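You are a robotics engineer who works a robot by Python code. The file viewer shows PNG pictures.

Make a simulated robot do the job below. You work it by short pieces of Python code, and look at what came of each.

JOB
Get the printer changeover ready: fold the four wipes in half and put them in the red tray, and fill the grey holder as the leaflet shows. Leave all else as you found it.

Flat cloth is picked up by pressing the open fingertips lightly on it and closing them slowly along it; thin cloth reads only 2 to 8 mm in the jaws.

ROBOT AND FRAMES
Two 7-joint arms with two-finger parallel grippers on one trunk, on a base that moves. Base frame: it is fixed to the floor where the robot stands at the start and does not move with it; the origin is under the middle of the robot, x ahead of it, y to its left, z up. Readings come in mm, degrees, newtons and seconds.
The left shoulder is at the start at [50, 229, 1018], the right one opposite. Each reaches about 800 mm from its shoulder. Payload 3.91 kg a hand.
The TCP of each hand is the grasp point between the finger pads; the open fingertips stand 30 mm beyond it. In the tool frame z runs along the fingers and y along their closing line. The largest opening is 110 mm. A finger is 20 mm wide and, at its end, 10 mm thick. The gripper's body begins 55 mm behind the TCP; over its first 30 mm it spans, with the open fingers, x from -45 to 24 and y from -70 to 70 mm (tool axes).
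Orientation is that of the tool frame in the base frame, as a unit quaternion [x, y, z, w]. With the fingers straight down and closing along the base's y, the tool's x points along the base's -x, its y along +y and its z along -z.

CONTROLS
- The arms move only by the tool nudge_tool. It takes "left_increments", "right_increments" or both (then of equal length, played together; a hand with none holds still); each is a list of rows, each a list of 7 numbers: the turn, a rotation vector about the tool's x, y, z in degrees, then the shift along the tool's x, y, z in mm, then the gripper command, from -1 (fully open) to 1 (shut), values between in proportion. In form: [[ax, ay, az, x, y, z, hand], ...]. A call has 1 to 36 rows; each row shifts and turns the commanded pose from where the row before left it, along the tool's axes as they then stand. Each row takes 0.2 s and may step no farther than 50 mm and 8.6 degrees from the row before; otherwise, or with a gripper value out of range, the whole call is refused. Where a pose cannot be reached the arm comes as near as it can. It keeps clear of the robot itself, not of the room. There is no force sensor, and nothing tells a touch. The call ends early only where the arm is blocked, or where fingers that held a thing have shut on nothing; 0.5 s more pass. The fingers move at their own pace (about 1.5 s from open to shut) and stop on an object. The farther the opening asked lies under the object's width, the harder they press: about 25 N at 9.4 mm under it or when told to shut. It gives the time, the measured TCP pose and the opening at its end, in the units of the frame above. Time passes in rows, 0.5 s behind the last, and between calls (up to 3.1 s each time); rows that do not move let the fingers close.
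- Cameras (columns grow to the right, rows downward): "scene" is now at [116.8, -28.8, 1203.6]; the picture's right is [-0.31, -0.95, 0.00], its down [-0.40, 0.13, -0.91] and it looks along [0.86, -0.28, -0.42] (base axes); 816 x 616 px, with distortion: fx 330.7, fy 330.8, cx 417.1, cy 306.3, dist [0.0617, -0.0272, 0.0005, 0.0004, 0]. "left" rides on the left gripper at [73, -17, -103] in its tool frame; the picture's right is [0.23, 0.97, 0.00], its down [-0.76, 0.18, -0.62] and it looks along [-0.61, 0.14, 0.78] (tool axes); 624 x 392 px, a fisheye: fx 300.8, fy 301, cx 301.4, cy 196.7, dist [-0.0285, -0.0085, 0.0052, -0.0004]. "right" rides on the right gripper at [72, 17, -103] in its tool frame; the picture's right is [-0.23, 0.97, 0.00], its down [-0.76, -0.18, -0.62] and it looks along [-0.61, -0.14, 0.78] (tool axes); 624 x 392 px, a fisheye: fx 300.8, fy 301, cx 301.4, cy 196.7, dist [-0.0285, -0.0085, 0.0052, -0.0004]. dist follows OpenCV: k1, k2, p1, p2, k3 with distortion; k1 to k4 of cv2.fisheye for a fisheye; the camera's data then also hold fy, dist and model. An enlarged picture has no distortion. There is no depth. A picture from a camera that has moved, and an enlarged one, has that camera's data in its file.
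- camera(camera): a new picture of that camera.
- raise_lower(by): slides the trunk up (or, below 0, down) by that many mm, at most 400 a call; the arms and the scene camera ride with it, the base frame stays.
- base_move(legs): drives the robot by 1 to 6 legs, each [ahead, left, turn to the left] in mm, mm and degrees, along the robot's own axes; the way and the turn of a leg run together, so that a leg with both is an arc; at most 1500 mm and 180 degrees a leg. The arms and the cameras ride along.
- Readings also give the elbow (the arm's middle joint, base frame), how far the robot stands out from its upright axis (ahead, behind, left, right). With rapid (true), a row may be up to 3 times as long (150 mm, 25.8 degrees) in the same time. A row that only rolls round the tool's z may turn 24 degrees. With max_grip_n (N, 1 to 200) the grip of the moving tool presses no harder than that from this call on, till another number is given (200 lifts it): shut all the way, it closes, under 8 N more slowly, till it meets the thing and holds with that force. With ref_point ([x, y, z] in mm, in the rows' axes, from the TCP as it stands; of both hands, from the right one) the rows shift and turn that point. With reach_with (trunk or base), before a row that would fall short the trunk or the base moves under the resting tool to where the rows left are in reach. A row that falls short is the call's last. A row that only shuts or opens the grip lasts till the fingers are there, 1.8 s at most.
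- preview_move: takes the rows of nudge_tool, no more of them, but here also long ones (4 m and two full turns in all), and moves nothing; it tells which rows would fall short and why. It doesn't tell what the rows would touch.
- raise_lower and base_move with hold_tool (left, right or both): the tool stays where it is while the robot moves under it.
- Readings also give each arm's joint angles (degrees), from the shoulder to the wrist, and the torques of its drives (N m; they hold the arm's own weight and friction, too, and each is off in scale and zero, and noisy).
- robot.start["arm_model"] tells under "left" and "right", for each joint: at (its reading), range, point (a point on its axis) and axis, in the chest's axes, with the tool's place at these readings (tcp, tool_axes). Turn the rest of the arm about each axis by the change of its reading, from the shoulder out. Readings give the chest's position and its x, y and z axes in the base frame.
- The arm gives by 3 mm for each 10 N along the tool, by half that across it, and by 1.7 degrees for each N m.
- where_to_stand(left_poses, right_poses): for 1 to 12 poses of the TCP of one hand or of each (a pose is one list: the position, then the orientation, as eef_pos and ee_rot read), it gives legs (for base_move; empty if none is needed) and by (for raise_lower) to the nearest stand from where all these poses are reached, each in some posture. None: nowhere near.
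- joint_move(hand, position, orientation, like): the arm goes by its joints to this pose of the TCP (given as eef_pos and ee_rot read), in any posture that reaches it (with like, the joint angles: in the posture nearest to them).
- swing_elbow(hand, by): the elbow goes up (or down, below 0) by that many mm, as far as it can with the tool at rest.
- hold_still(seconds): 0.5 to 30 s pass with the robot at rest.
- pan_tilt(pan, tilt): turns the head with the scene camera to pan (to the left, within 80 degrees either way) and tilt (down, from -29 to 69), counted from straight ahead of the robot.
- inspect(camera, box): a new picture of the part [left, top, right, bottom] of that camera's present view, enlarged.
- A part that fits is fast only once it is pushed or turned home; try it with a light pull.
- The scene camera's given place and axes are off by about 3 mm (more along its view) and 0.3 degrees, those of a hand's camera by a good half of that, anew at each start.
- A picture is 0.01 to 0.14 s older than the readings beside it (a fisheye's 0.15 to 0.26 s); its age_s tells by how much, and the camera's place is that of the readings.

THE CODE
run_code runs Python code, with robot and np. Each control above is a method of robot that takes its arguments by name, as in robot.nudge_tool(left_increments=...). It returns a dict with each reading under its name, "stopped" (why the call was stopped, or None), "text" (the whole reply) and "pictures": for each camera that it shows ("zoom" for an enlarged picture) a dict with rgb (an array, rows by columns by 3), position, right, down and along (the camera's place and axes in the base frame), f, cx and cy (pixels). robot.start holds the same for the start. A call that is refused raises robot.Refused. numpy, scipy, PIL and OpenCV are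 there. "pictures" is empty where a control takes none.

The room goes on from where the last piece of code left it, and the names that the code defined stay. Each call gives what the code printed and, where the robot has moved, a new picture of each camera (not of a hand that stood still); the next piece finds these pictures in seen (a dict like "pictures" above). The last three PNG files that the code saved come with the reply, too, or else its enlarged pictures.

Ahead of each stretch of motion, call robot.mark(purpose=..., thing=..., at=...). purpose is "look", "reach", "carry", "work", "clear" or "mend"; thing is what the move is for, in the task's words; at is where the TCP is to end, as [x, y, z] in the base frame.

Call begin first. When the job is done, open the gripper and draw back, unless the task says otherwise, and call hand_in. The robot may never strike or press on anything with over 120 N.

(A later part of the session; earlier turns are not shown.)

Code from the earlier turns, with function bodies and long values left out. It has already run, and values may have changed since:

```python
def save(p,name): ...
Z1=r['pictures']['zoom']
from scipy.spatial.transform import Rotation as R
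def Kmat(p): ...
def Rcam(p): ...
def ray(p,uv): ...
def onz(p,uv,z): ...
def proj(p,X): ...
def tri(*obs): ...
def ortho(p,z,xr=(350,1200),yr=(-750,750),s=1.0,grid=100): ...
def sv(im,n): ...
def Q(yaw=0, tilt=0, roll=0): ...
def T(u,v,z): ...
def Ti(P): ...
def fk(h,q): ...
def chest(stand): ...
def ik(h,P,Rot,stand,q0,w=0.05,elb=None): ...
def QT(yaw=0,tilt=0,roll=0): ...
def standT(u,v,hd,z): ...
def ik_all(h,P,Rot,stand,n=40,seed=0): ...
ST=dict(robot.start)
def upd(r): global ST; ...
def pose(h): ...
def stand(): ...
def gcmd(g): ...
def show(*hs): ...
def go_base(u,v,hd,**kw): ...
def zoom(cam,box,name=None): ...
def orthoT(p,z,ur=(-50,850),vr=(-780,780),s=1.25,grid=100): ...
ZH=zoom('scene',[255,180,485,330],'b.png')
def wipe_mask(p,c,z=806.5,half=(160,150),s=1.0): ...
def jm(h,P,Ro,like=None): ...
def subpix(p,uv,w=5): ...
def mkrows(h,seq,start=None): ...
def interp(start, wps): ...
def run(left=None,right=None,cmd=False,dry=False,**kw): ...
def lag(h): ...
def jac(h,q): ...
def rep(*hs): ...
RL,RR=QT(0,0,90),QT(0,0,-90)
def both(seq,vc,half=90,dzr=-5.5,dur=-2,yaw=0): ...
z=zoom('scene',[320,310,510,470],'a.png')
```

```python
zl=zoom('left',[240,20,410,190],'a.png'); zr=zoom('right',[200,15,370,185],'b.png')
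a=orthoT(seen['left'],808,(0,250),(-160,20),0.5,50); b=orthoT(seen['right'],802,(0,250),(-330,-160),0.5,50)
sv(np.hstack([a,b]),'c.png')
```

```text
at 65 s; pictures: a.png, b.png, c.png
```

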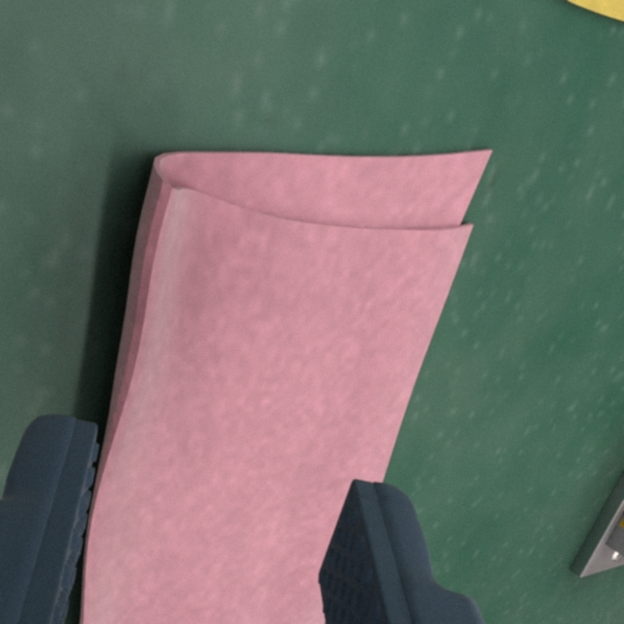

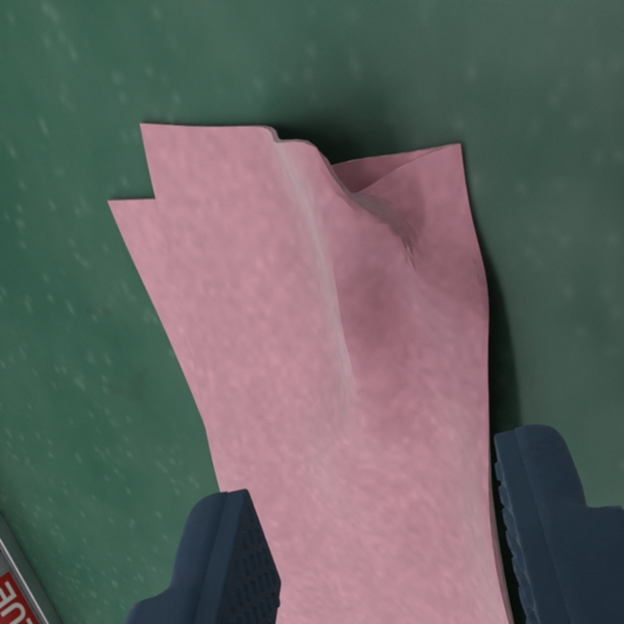

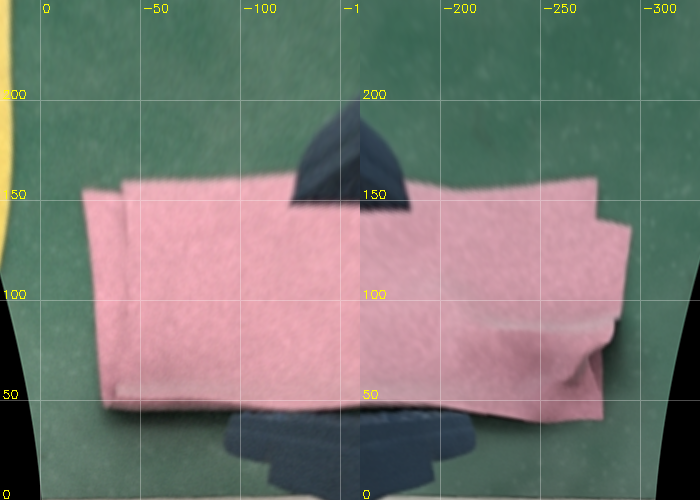

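```python
robot.mark(purpose='mend',thing='pink wipe',at=T(143,-259,832).tolist())
run(right=[(T(70,-265,895),QT(0,14,-90),14,4),(T(118,-277,852),RR,8,4),(T(118,-277,836),RR,8,2),(T(118,-277,832.5),RR,8,2)],cmd=True);rep('right')
```

```text
right uvz [ 118.1 -276.6  832.4] lag [ 0.1  0.4 -0.1] gap 7.6 tq [12.66, -0.43, 4.7, 2.48, -0.07, 0.07, -0.02]
at 68 s; pictures: scene, right
```

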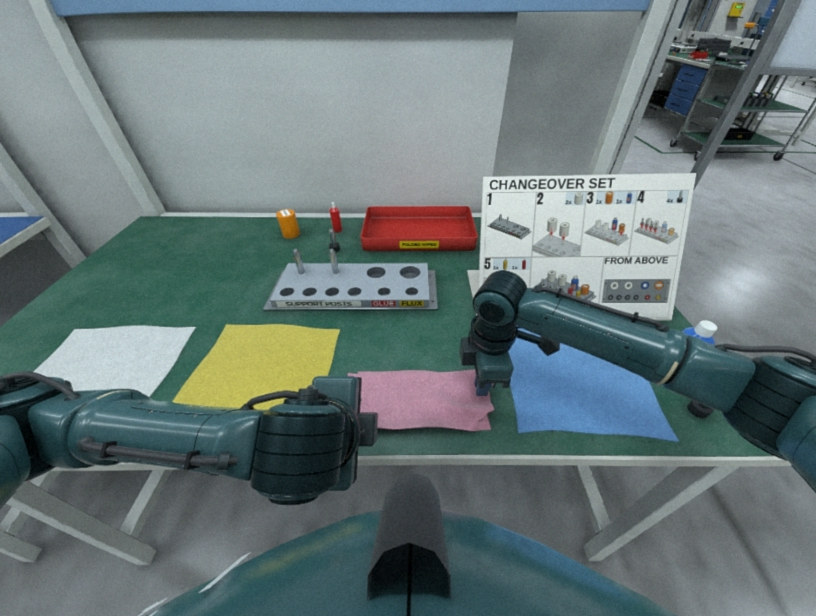

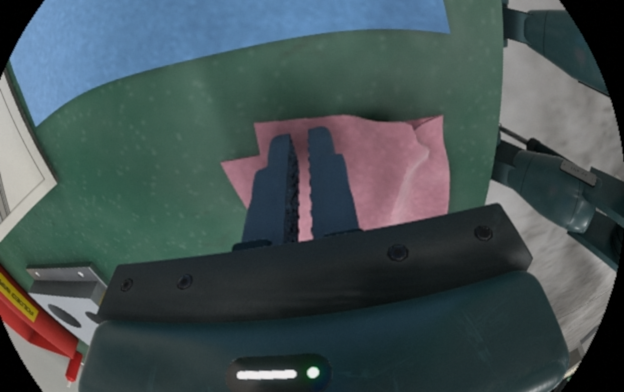

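```python
run(right=[(T(118,-277,831),RR,8,1),(T(140,-264,831),RR,8,6)],cmd=True);rep('right')
zr=zoom('right',[200,70,470,240],'b.png')
```

```text
right uvz [ 139.6 -264.1  832.1] lag [-0.4 -0.1  1.1] gap 7.6 tq [13.07, -0.68, 4.07, 2.08, -0.07, 0.16, 0.01]
at 70 s; pictures: scene, right, b.png
```

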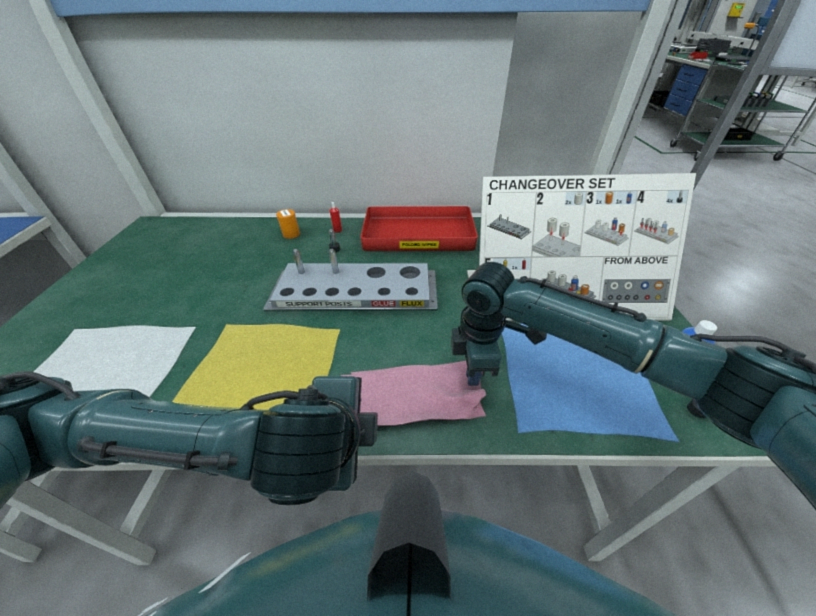

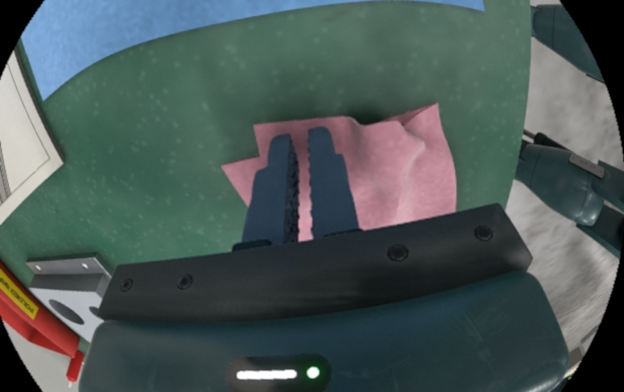

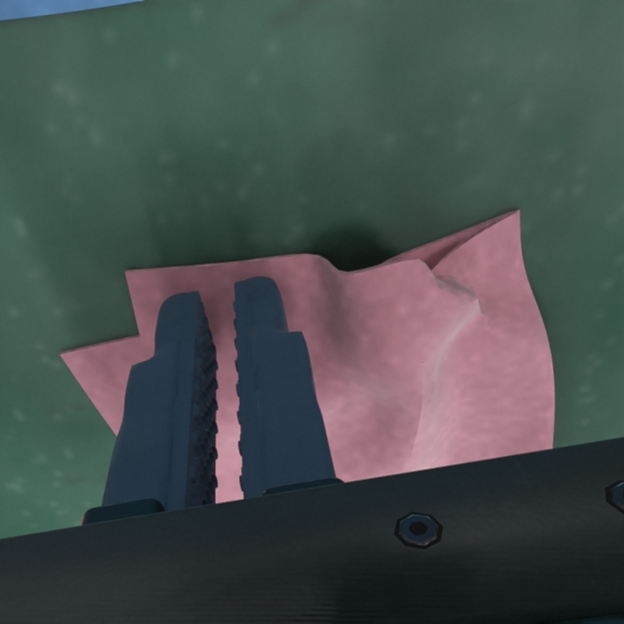

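```python
Lp=robot.camera(camera='left')['pictures']['left']; Rp=robot.camera(camera='right')['pictures']['right']
zl=zoom('left',[240,20,410,190]); zr=zoom('right',[200,70,470,240])
a=orthoT(zl,807,(20,220),(-100,20),0.25,20); b=orthoT(zr,801.5,(20,220),(-320,-200),0.25,20)
sv(np.hstack([a,b]),'c.png')
print(Ti(onz(zr,[(125,270),(60,353),(139,336),(520,210)],801.5)))
```

```text
[[ 159.8  -281.84  801.5 ]
 [ 184.65 -263.01  801.5 ]
 [ 162.2  -263.26  801.5 ]
 [  66.53 -275.4   801.5 ]]
at 70 s; pictures: c.png
```

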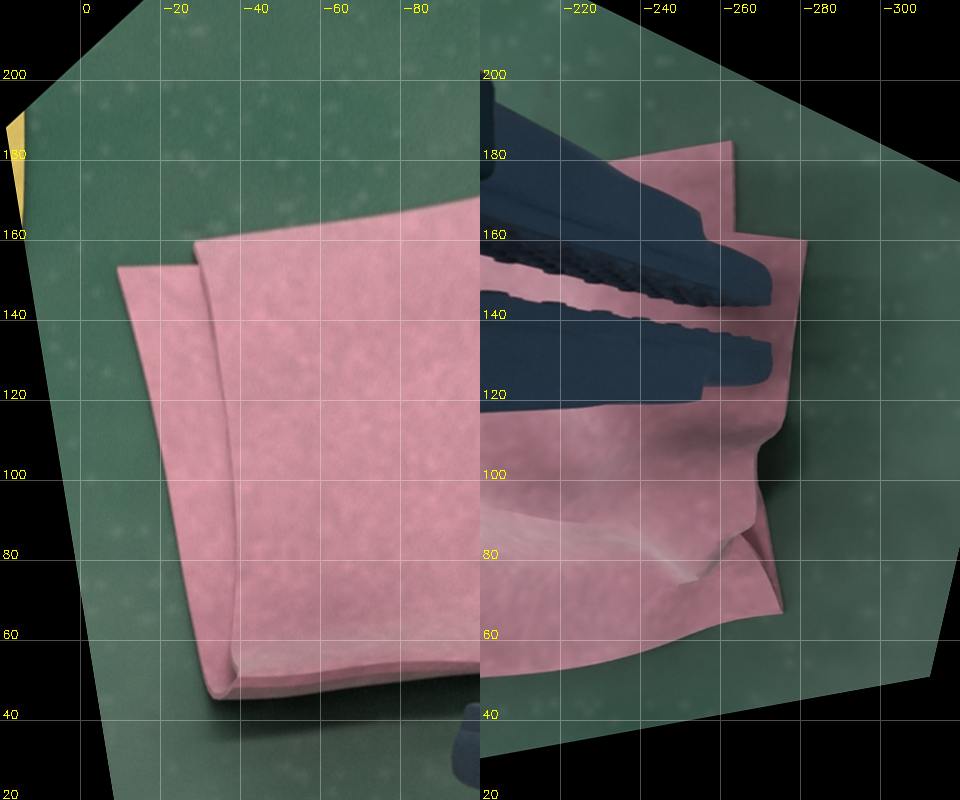

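```python
robot.mark(purpose='mend',thing='pink wipe',at=T(170,-276,830).tolist())
run(left=[(T(90,-30,890),QT(0,12,90),14,5),(T(140,-11,850),RL,8,4),(T(140,-11,838),RL,8,2),(T(140,-11,834.8),RL,8,2)],
    right=[(T(140,-264,842),RR,8,4),(T(146,-281,842),RR,8,5),(T(146,-281,834),RR,8,2),(T(146,-281,830),RR,8,2)],cmd=True);rep()
zl=zoom('left',[130,30,450,240],'a.png'); zr=zoom('right',[200,70,470,240],'b.png')
```

```text
left uvz [139.9 -11.1 835.9] lag [-0.1 -0.1  1.1] gap 7.6 tq [12.75, 1.72, 5.11, 0.28, -0.16, 0.15, -0.01]
right uvz [ 146.5 -281.4  831.6] lag [ 0.5 -0.4  1.6] gap 7.7 tq [12.4, -0.37, 4.31, 2.02, -0.12, 0.13, -0.04]
at 73 s; pictures: scene, right, left, a.png, b.png
```

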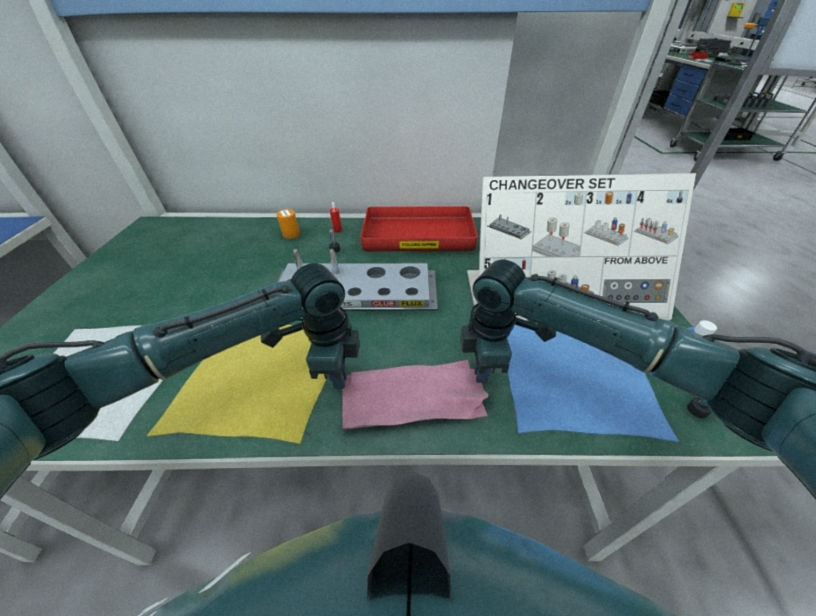

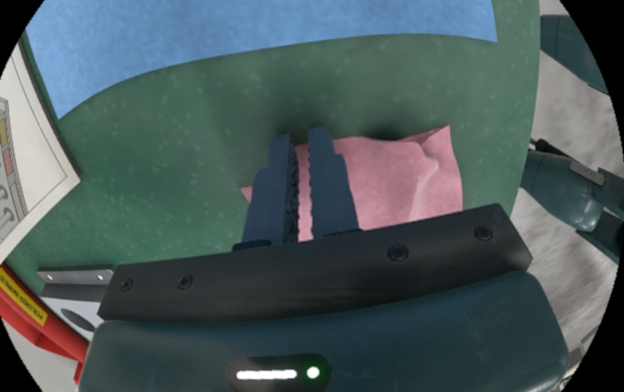

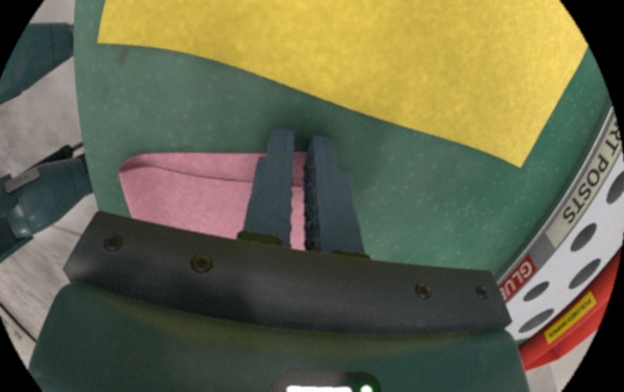

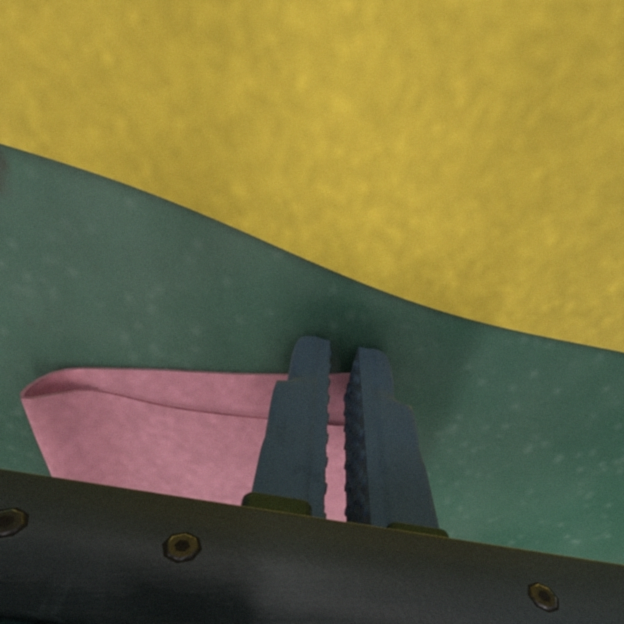

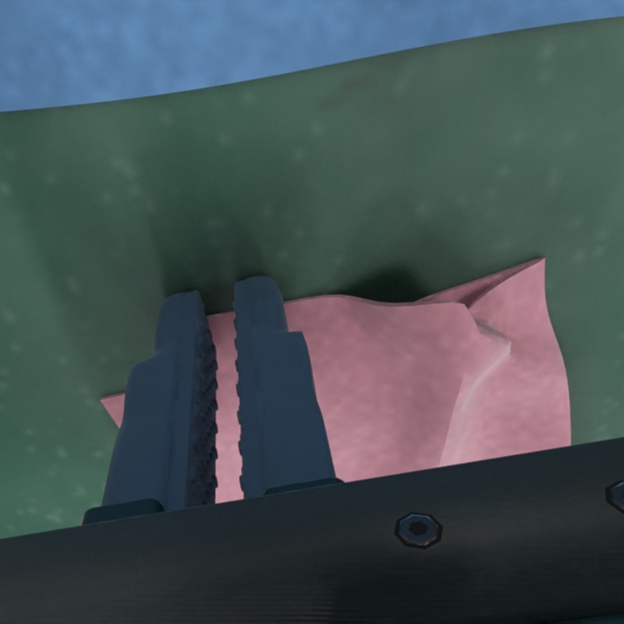

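```python
run(right=[(T(171,-275,830.3),RR,8,7)],cmd=True);rep('right')
zl=zoom('left',[110,80,400,240],'a.png'); zr=zoom('right',[220,70,490,240],'b.png'); z=zoom('scene',[320,310,510,470],'c.png')
```

```text
right uvz [ 170.8 -274.3  831.4] lag [-0.2  0.7  1.1] gap 7.7 tq [13.88, -0.48, 4.34, 2.2, -0.11, 0.14, -0.02]
at 74 s; pictures: scene, right, a.png, b.png, c.png
```

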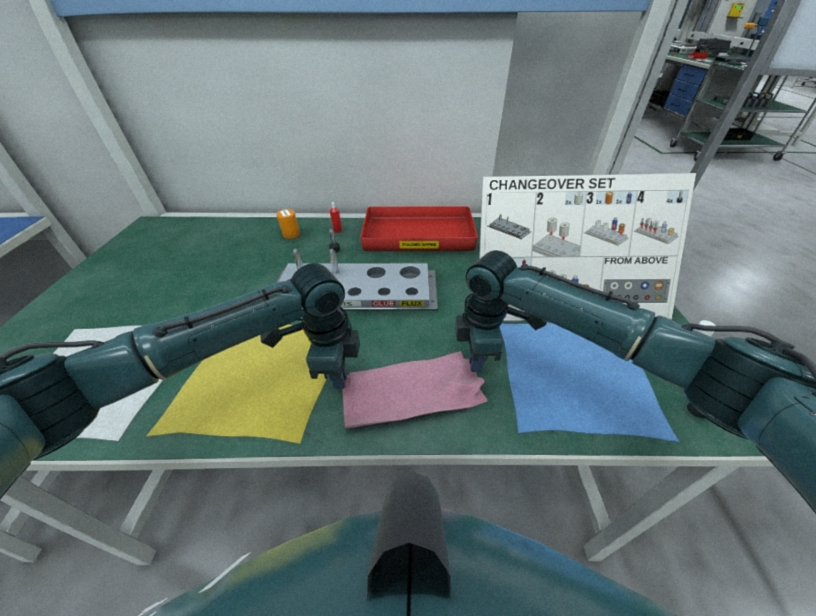

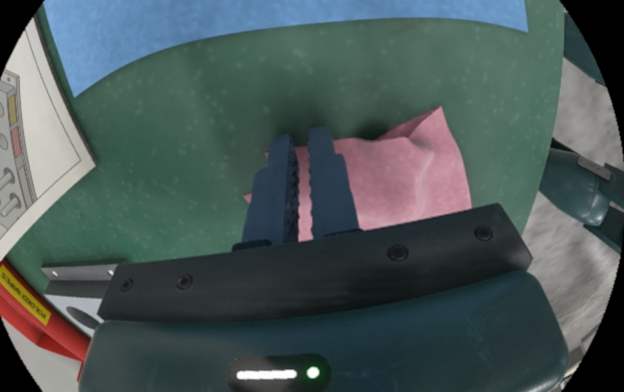

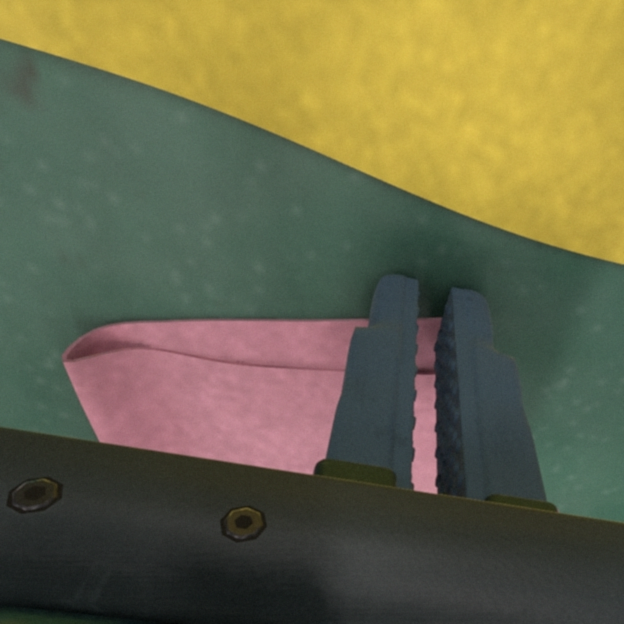

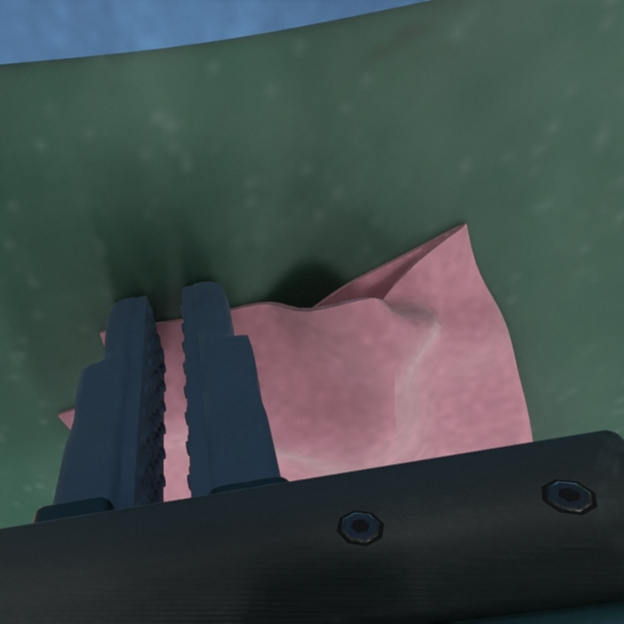

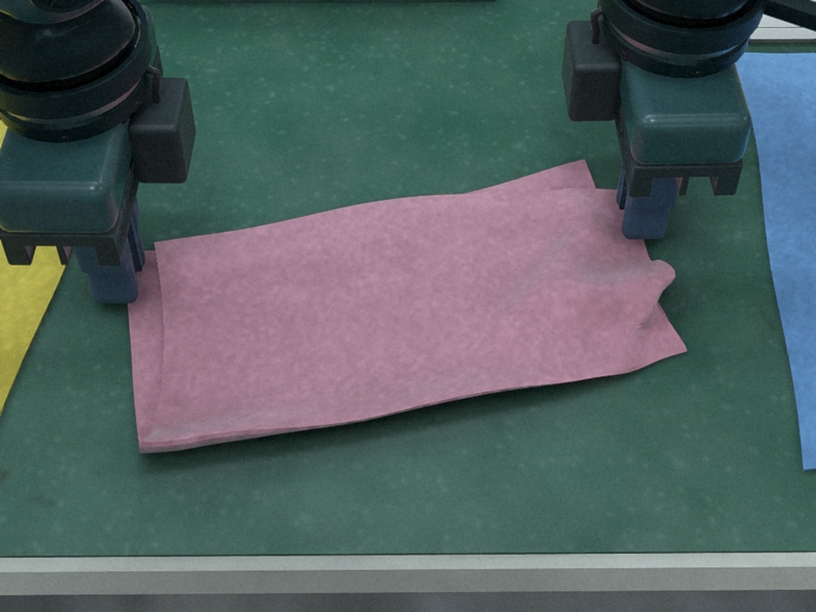

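```python
print(Ti(onz(zr,[(100,334),(57,414),(466,223),(318,305),(270,302)],801.5)))
print(Ti(onz(z,[(585,159),(596,189),(687,350),(630,373),(140,452),(155,241)],807)))
print('hump',Ti(tri((zr,(382,299)),(z,(672,265)))[0]))
a=orthoT(zr,801.5,(40,240),(-320,-180),0.25,20); b=orthoT(z,807,(40,240),(-320,-180),0.25,20)
sv(np.hstack([a,b]),'c.png')
```

```text
[[ 190.14 -274.85  801.5 ]
 [ 210.91 -251.44  801.5 ]
 [  96.46 -284.04  801.5 ]
 [ 132.15 -270.24  801.5 ]
 [ 144.26 -273.94  801.5 ]]
[[ 207.45 -242.8   807.  ]
 [ 187.39 -246.37  807.  ]
 [  93.16 -277.82  807.  ]
 [  81.51 -250.06  807.  ]
 [  44.81  -33.9   807.  ]
 [ 156.1   -24.28  807.  ]]
hump [ 124.75 -277.17  823.59]
at 74 s; pictures: c.png
```

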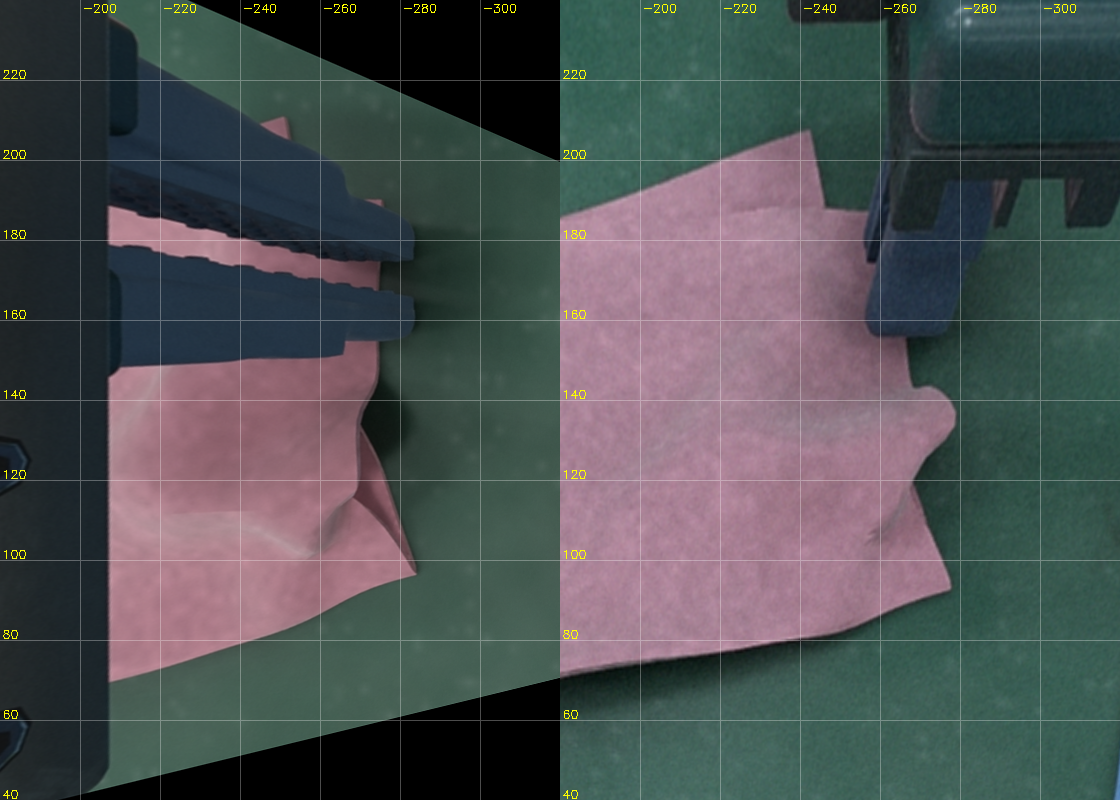

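```python
Ra=QT(2,-1,-90); Rb=QT(6,-1,-90)
run(right=[(T(171,-275,862),RR,14,2),(T(140,-276.5,862),Ra,71,5),(T(139.5,-276.5,838),Ra,71,3),(T(139.5,-276.5,829.3),Ra,71,3)],cmd=True);rep('right')
zr=zoom('right',[180,60,450,230],'a.png')
```

```text
right uvz [ 140.4 -275.8  832.1] lag [0.9 0.7 2.8] gap 70.9 tq [11.48, -0.56, 3.62, 1.83, -0.01, 0.21, -0.01]
at 77 s; pictures: scene, right, a.png
```

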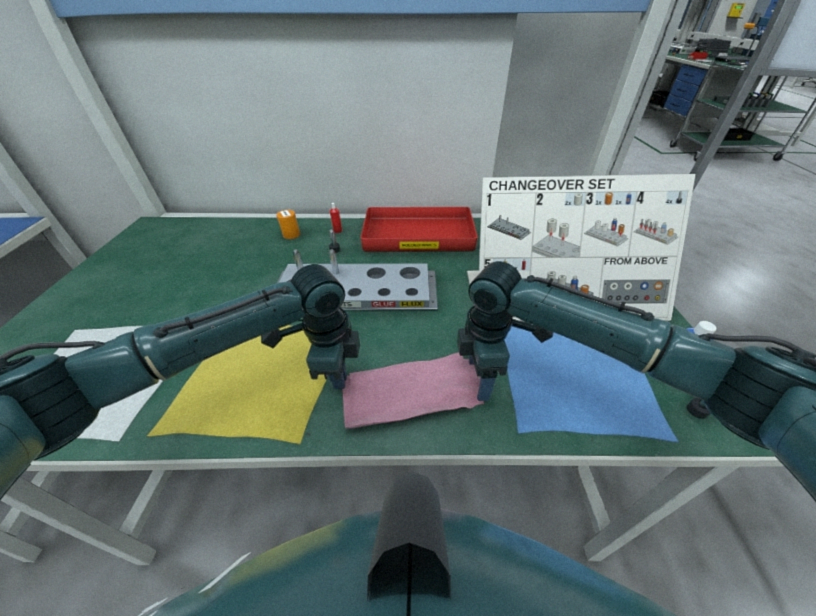

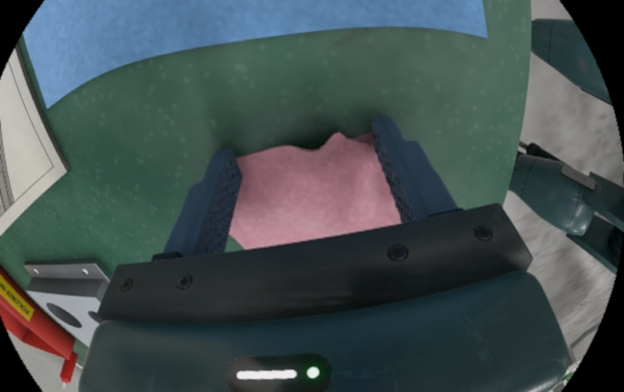

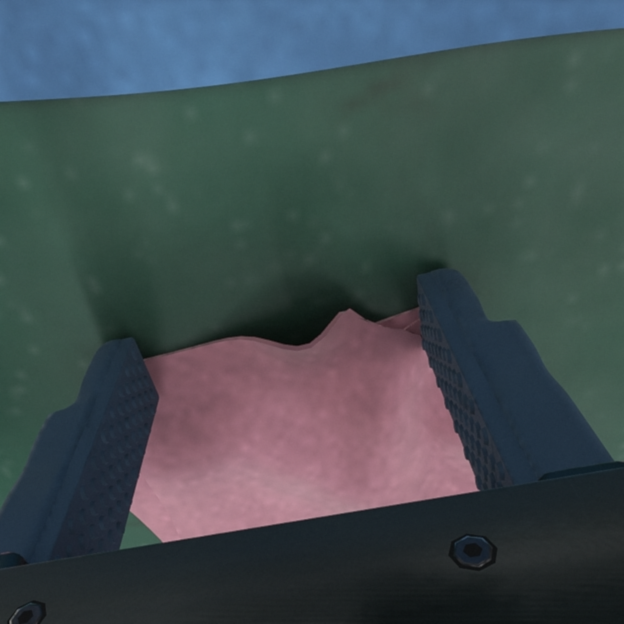

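```python
run(right=[(T(151,-272.5,829.6),Rb,95,6)],cmd=True);rep('right');print(ST['clock'])
zr=zoom('right',[170,50,470,230],'a.png'); z=zoom('scene',[320,310,510,470],'c.png')
```

```text
right uvz [ 151.7 -271.1  832. ] lag [0.7 1.4 2.4] gap 95.0 tq [13.08, 0.65, 3.89, 2.27, -0.33, 0.23, -0.01]
78.8
at 79 s; pictures: scene, right, a.png, c.png
```

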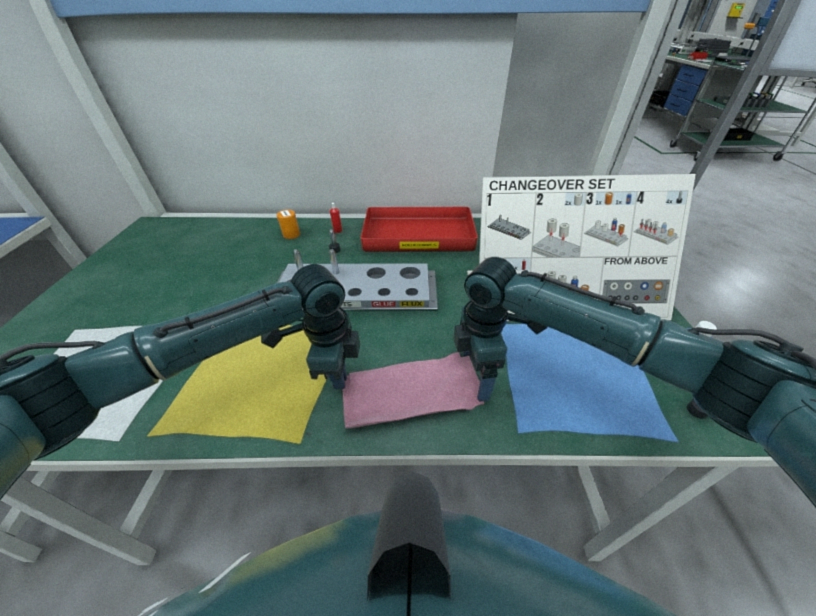

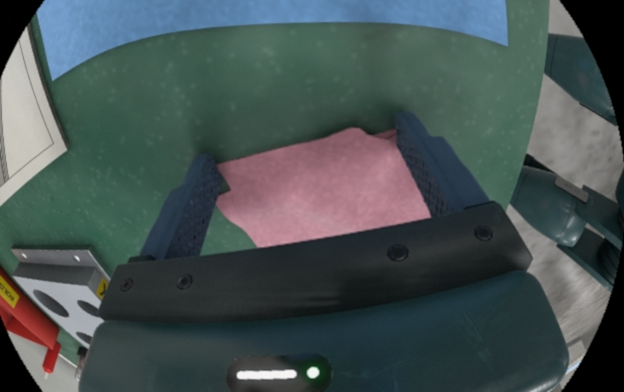

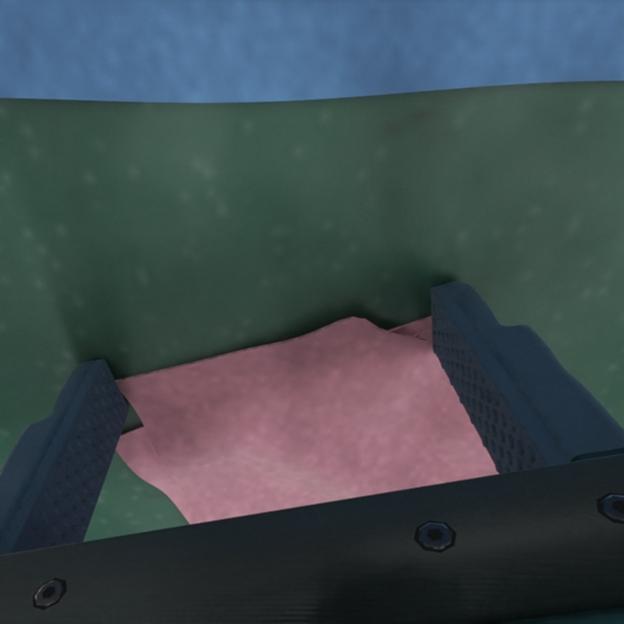

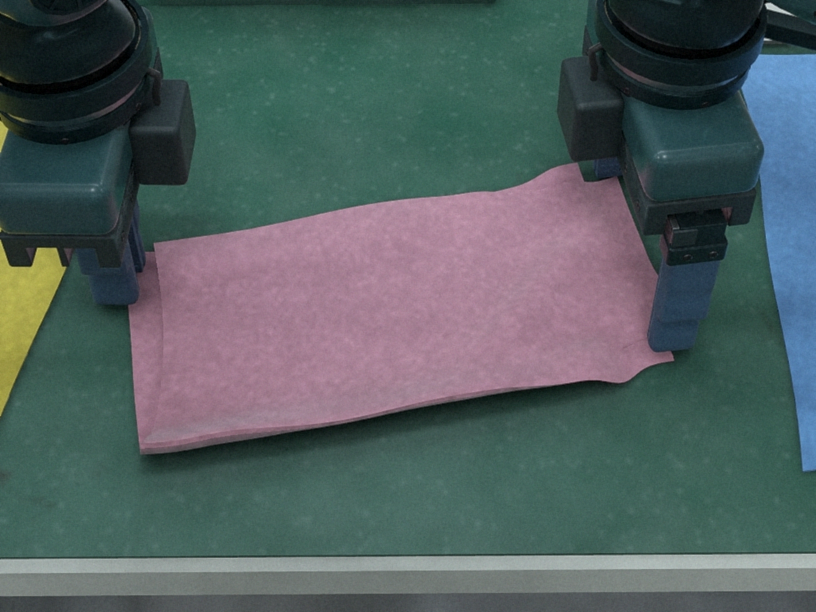

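```python
import datetime
def now(): print('UTC',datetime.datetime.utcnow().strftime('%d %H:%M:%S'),'sim',ST['clock'])
now()
robot.mark(purpose='clear',thing='pink wipe',at=T(140,-290,900).tolist())
run(left=[(T(140,-11,850),RL,8,2),(T(125,-15,905),RL,40,3)],right=[(T(151,-272.5,845),Rb,95,2),(T(145,-290,900),RR,80,3)],cmd=True);rep()
zr=zoom('right',[170,50,470,230],'a.png'); z=zoom('scene',[320,310,510,470],'c.png')
now()
```

```text
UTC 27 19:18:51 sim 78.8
left uvz [124.8 -14.7 904.6] lag [-0.2  0.3 -0.4] gap 40.3 tq [14.13, 1.56, 5.86, 0.27, 0.0, 0.11, -0.07]
right uvz [ 145.9 -289.3  899.8] lag [ 0.9  0.7 -0.2] gap 79.9 tq [14.48, -0.38, 5.74, 2.31, 0.08, -0.01, 0.02]
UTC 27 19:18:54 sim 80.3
at 80 s; pictures: scene, right, left, a.png, c.png
```

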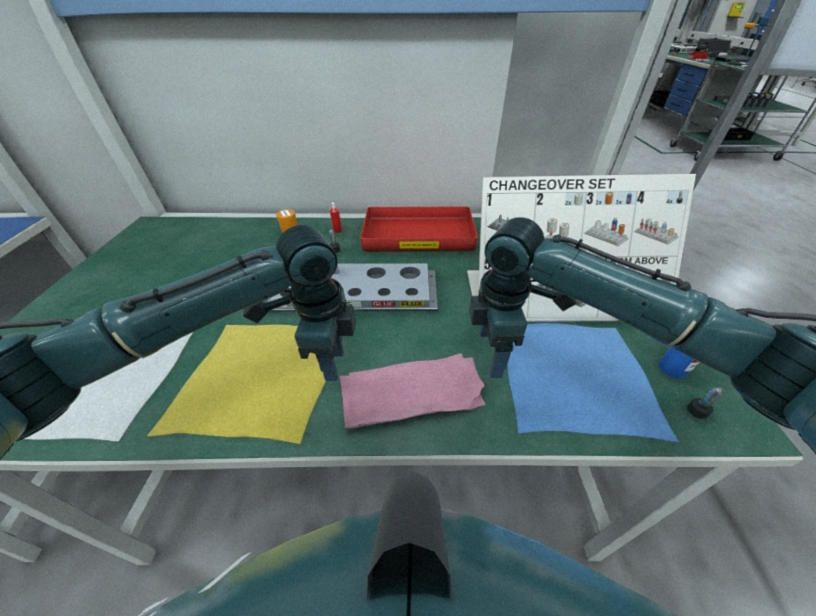

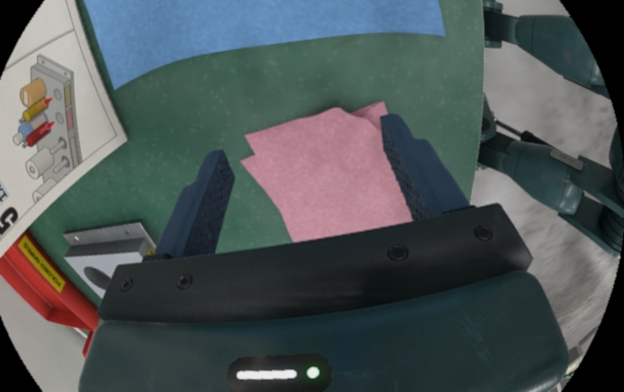

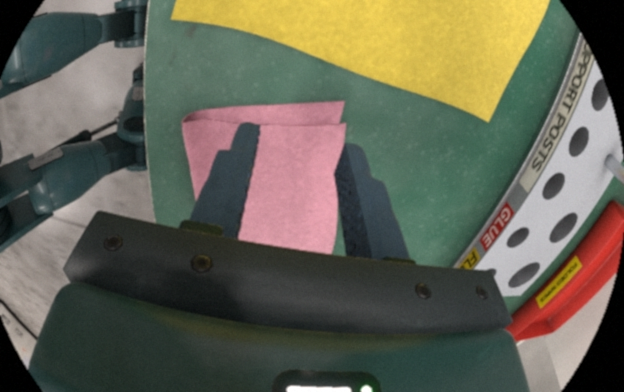

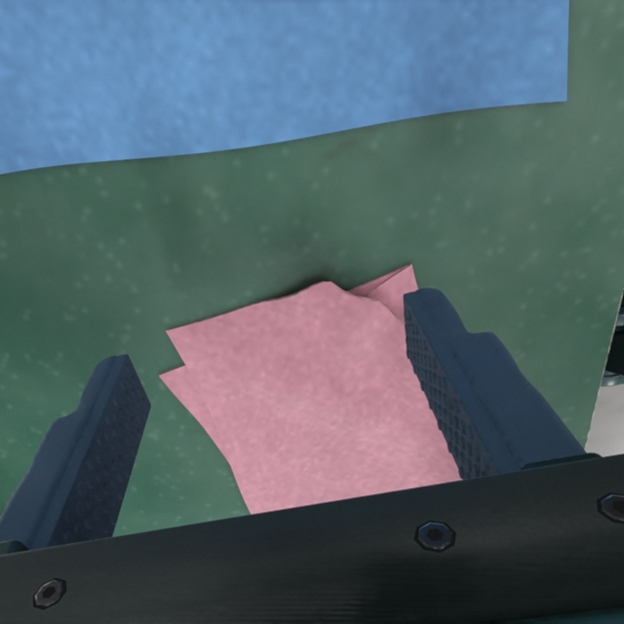

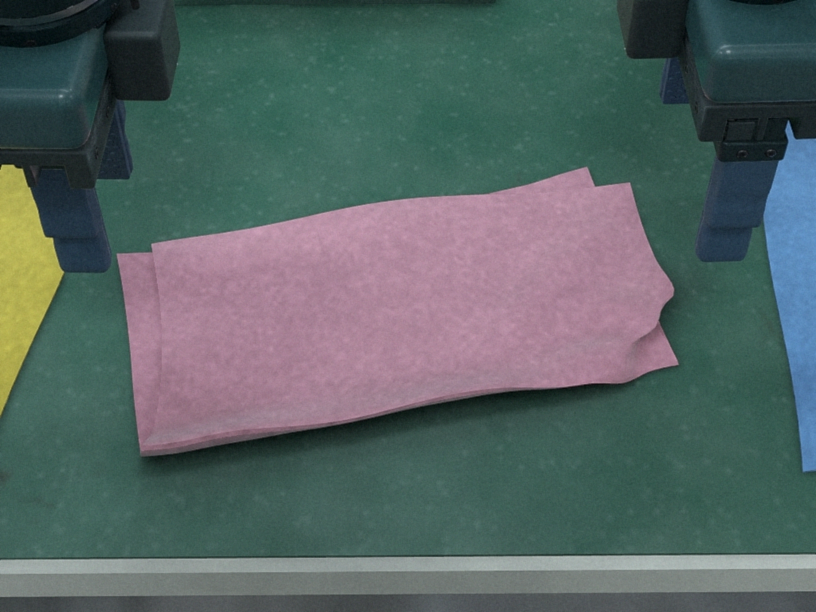

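```python
print(Ti(onz(seen['left'],[(182,122),(346,124),(344,101),(265,125),(265,106)],807)))
print(Ti(onz(z,[(140,455),(152,243),(117,254),(587,167),(630,183),(678,364)],807)))
# tray rim from ZH
print('rim',Ti(onz(ZH,[(372,243),(790,243),(397,131),(757,131)],845)).round(0).tolist(),'bottom',Ti(onz(ZH,[(385,290),(780,288)],805)).round(0).tolist())
for a,b in [((372,241),(341,262)),((789,241),(768,298)),((399,132),(347,193)),((756,131),(709,222))]:
    print(Ti(tri((ZH,a),(Z1,b))[0]).round(0))
for hd in [-50,-60,-75,-90]:
  for bv in [-100,-20,60]:
    st=standT(-150,bv,hd,1150); out=[]
    for P,Ro in [(T(672,-280,1080),QT(0,15,90)),(T(672,-160,950),QT(0,15,90)),(T(672,-60,845),QT(0,15,90))]:
        c,Rc=chest(st); sh=Rc.apply([50,229,0])+c; wr=P-Ro.apply([0,0,190]); out.append(round(np.linalg.norm(wr-sh)))
    print(hd,bv,'shoulder',Ti(sh).round(0),out)
```

```text
[[ 38.09 -47.71 807.  ]
 [160.38 -24.32 807.  ]
 [153.66  -7.13 807.  ]
 [102.54 -38.73 807.  ]
 [ 99.93 -23.72 807.  ]]
[[  44.3   -33.85  807.  ]
 [ 155.89  -22.72  807.  ]
 [ 149.4    -6.48  807.  ]
 [ 203.05 -243.36  807.  ]
 [ 192.24 -264.48  807.  ]
 [  86.87 -272.68  807.  ]]
rim [[590.0, 2.0, 845.0], [588.0, -327.0, 845.0], [787.0, 3.0, 845.0], [785.0, -325.0, 845.0]] bottom [[585.0, -5.0, 805.0], [586.0, -323.0, 805.0]]
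[613.   7. 834.]
[ 589. -324.  848.]
[796.   3. 841.]
[ 763. -321.  854.]
-50 -100 shoulder [  58.    9. 1150.] [645, 590, 582]
-50 -20 shoulder [  58.   89. 1150.] [684, 618, 597]
-50 60 shoulder [  58.  169. 1150.] [731, 654, 622]
-60 -100 shoulder [  73.  -29. 1150.] [615, 565, 564]
-60 -20 shoulder [  73.   51. 1150.] [652, 589, 574]
-60 60 shoulder [  73.  131. 1150.] [696, 622, 594]
-75 -100 shoulder [  84.  -89. 1150.] [583, 544, 553]
-75 -20 shoulder [  84.   -9. 1150.] [614, 560, 555]
-75 60 shoulder [  84.   71. 1150.] [653, 586, 568]
-90 -100 shoulder [  79. -150. 1150.] [571, 544, 564]
-90 -20 shoulder [  79.  -70. 1150.] [594, 551, 557]
-90 60 shoulder [  79.   10. 1150.] [627, 570, 562]
at 80 s; pictures: none, as the robot has not moved
```

```python
def slowclose(P,Ro,g0,step=5.5,g1=9):
    # tiny steps along the pads keep each row at 0.2 s
    n=int(np.ceil((g0-g1)/step)); w=[]
    for i in range(1,n+1):
        w.append((np.array(P)+np.array([0,0,0.6*(i%2)-0.3]),Ro,g0+(g1-g0)*i/n,1))
    w.append((np.array(P)+np.array([0,0,0.6*((n+1)%2)-0.3]),Ro,0,1))
    w.append((np.array(P),Ro,0,2))
    return w
robot.mark(purpose='reach',thing='folded pink wipe',at=T(106,-59,836).tolist())
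Rp_=QT(11.5,0,90)
run(left=[(T(106,-59,855),Rp_,40,5),(T(106,-59,841),Rp_,40,2),(T(106,-59,835.5),Rp_,40,2)],right=[(T(40,-350,1010),QT(0,15,-90),56,9)],cmd=True);rep('left')
zl=zoom('left',[150,40,450,240],'a.png')
```

```text
left uvz [106.5 -59.1 836.6] lag [ 0.5 -0.1  1.1] gap 40.3 tq [11.92, 1.13, 5.23, 0.82, -0.19, 0.13, 0.01]
at 82 s; pictures: scene, right, left, a.png
```

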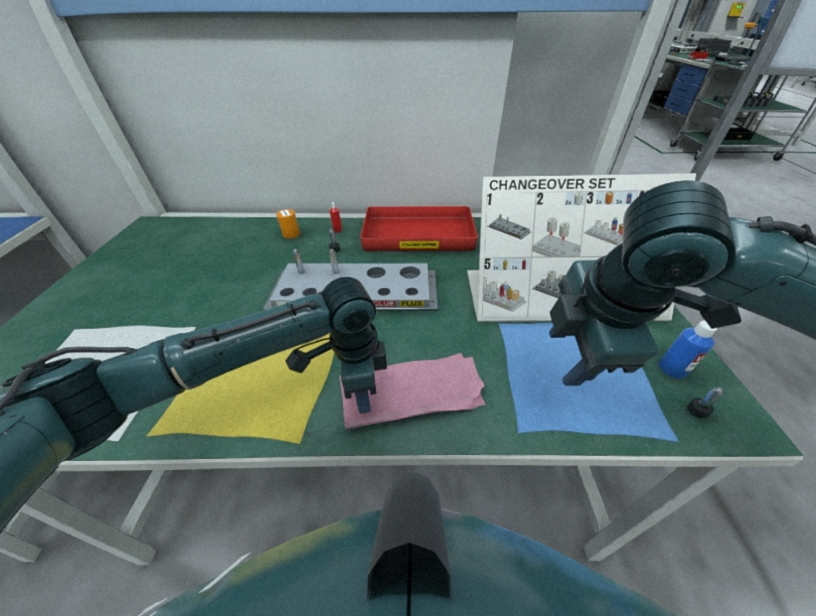

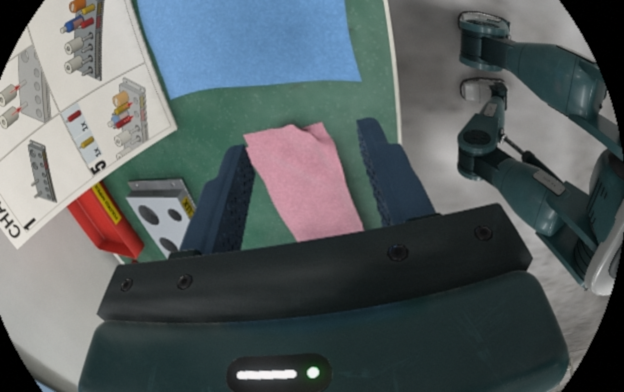

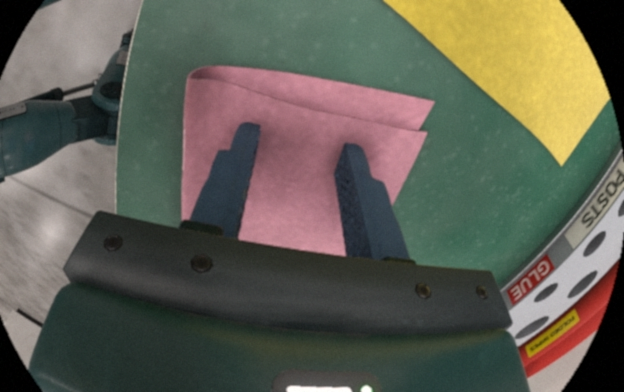

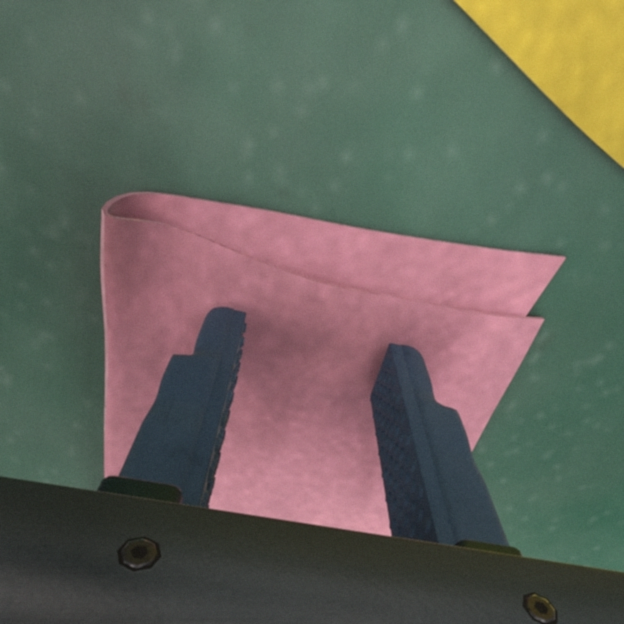

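```python
robot.mark(purpose='work',thing='folded pink wipe',at=T(106,-59,835).tolist())
run(left=slowclose(T(106,-59,834.6),Rp_,40),cmd=True);rep('left');now()
zl=zoom('left',[150,40,450,240],'a.png'); z=zoom('scene',[320,310,510,470],'c.png')
```

```text
left uvz [106.4 -59.6 836.1] lag [ 0.4 -0.6  1.5] gap 2.3 tq [11.26, 0.52, 4.53, -0.02, -0.17, 0.31, -0.05]
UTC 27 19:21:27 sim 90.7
at 91 s; pictures: scene, left, a.png, c.png
```

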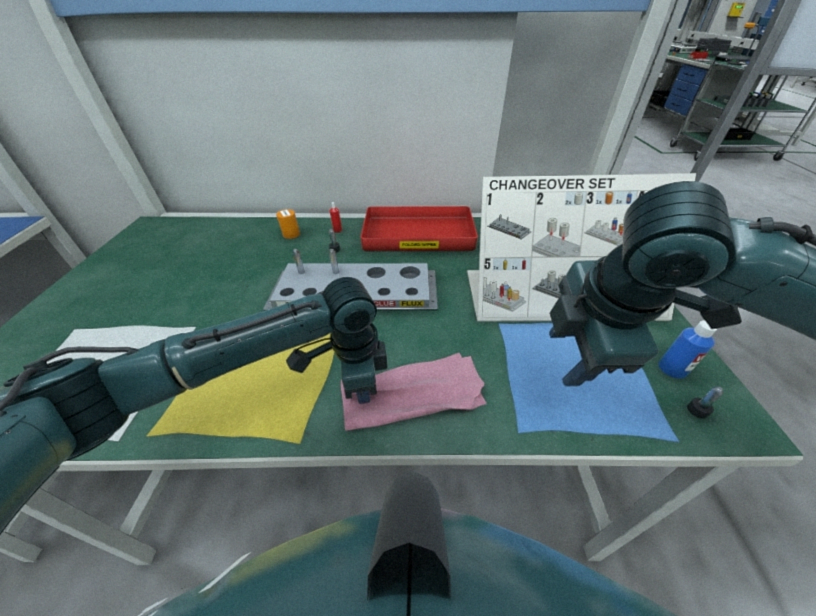

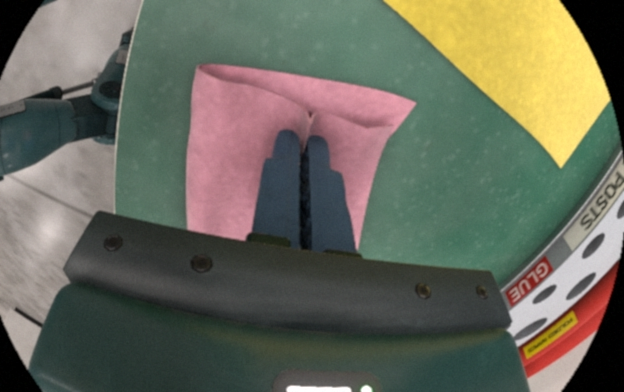

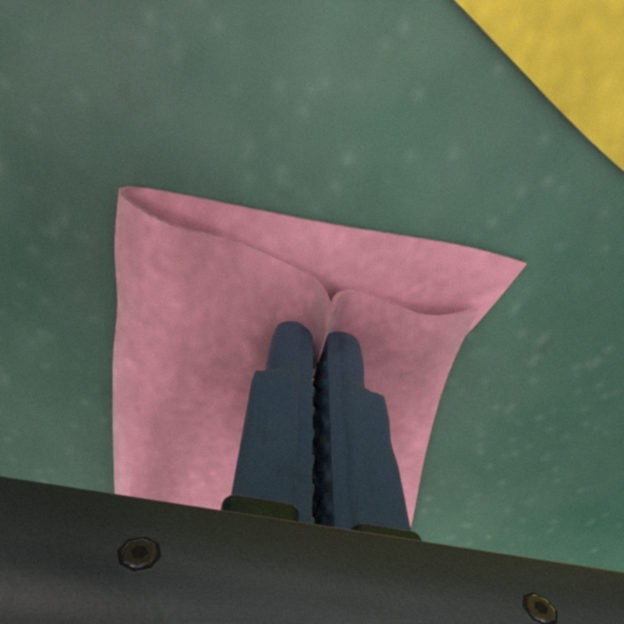

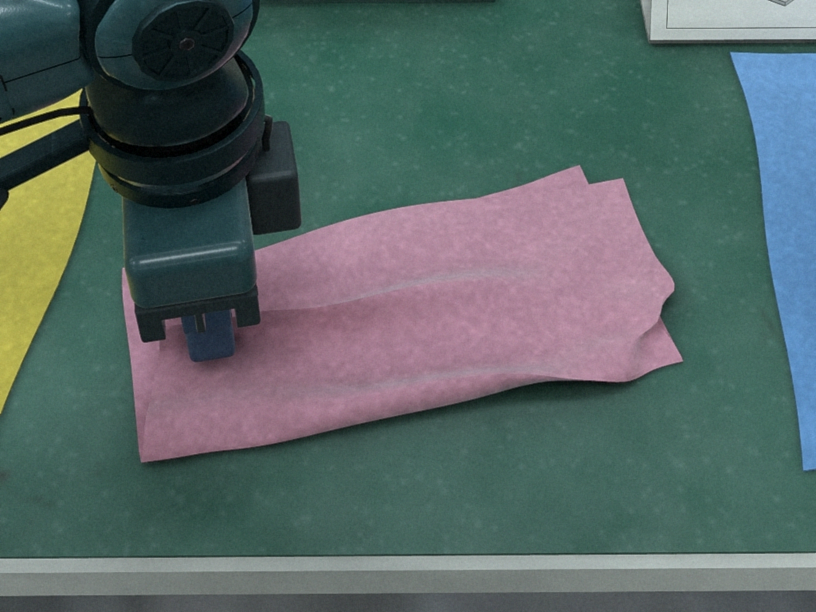

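```python
robot.mark(purpose='mend',thing='folded pink wipe',at=T(106,-59,835).tolist())
run(left=[(T(107.5,-58,835.2),Rp_,14,1),(T(110,-55,834.8),Rp_,42,4)],cmd=True);rep('left');now()
zl=zoom('left',[150,40,450,240],'a.png'); z=zoom('scene',[320,310,510,470],'c.png')
```

```text
left uvz [109.3 -55.5 836.3] lag [-0.7 -0.5  1.5] gap 41.6 tq [12.17, 1.34, 4.66, -0.25, -0.17, 0.16, -0.08]
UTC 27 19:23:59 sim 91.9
at 92 s; pictures: scene, left, a.png, c.png
```

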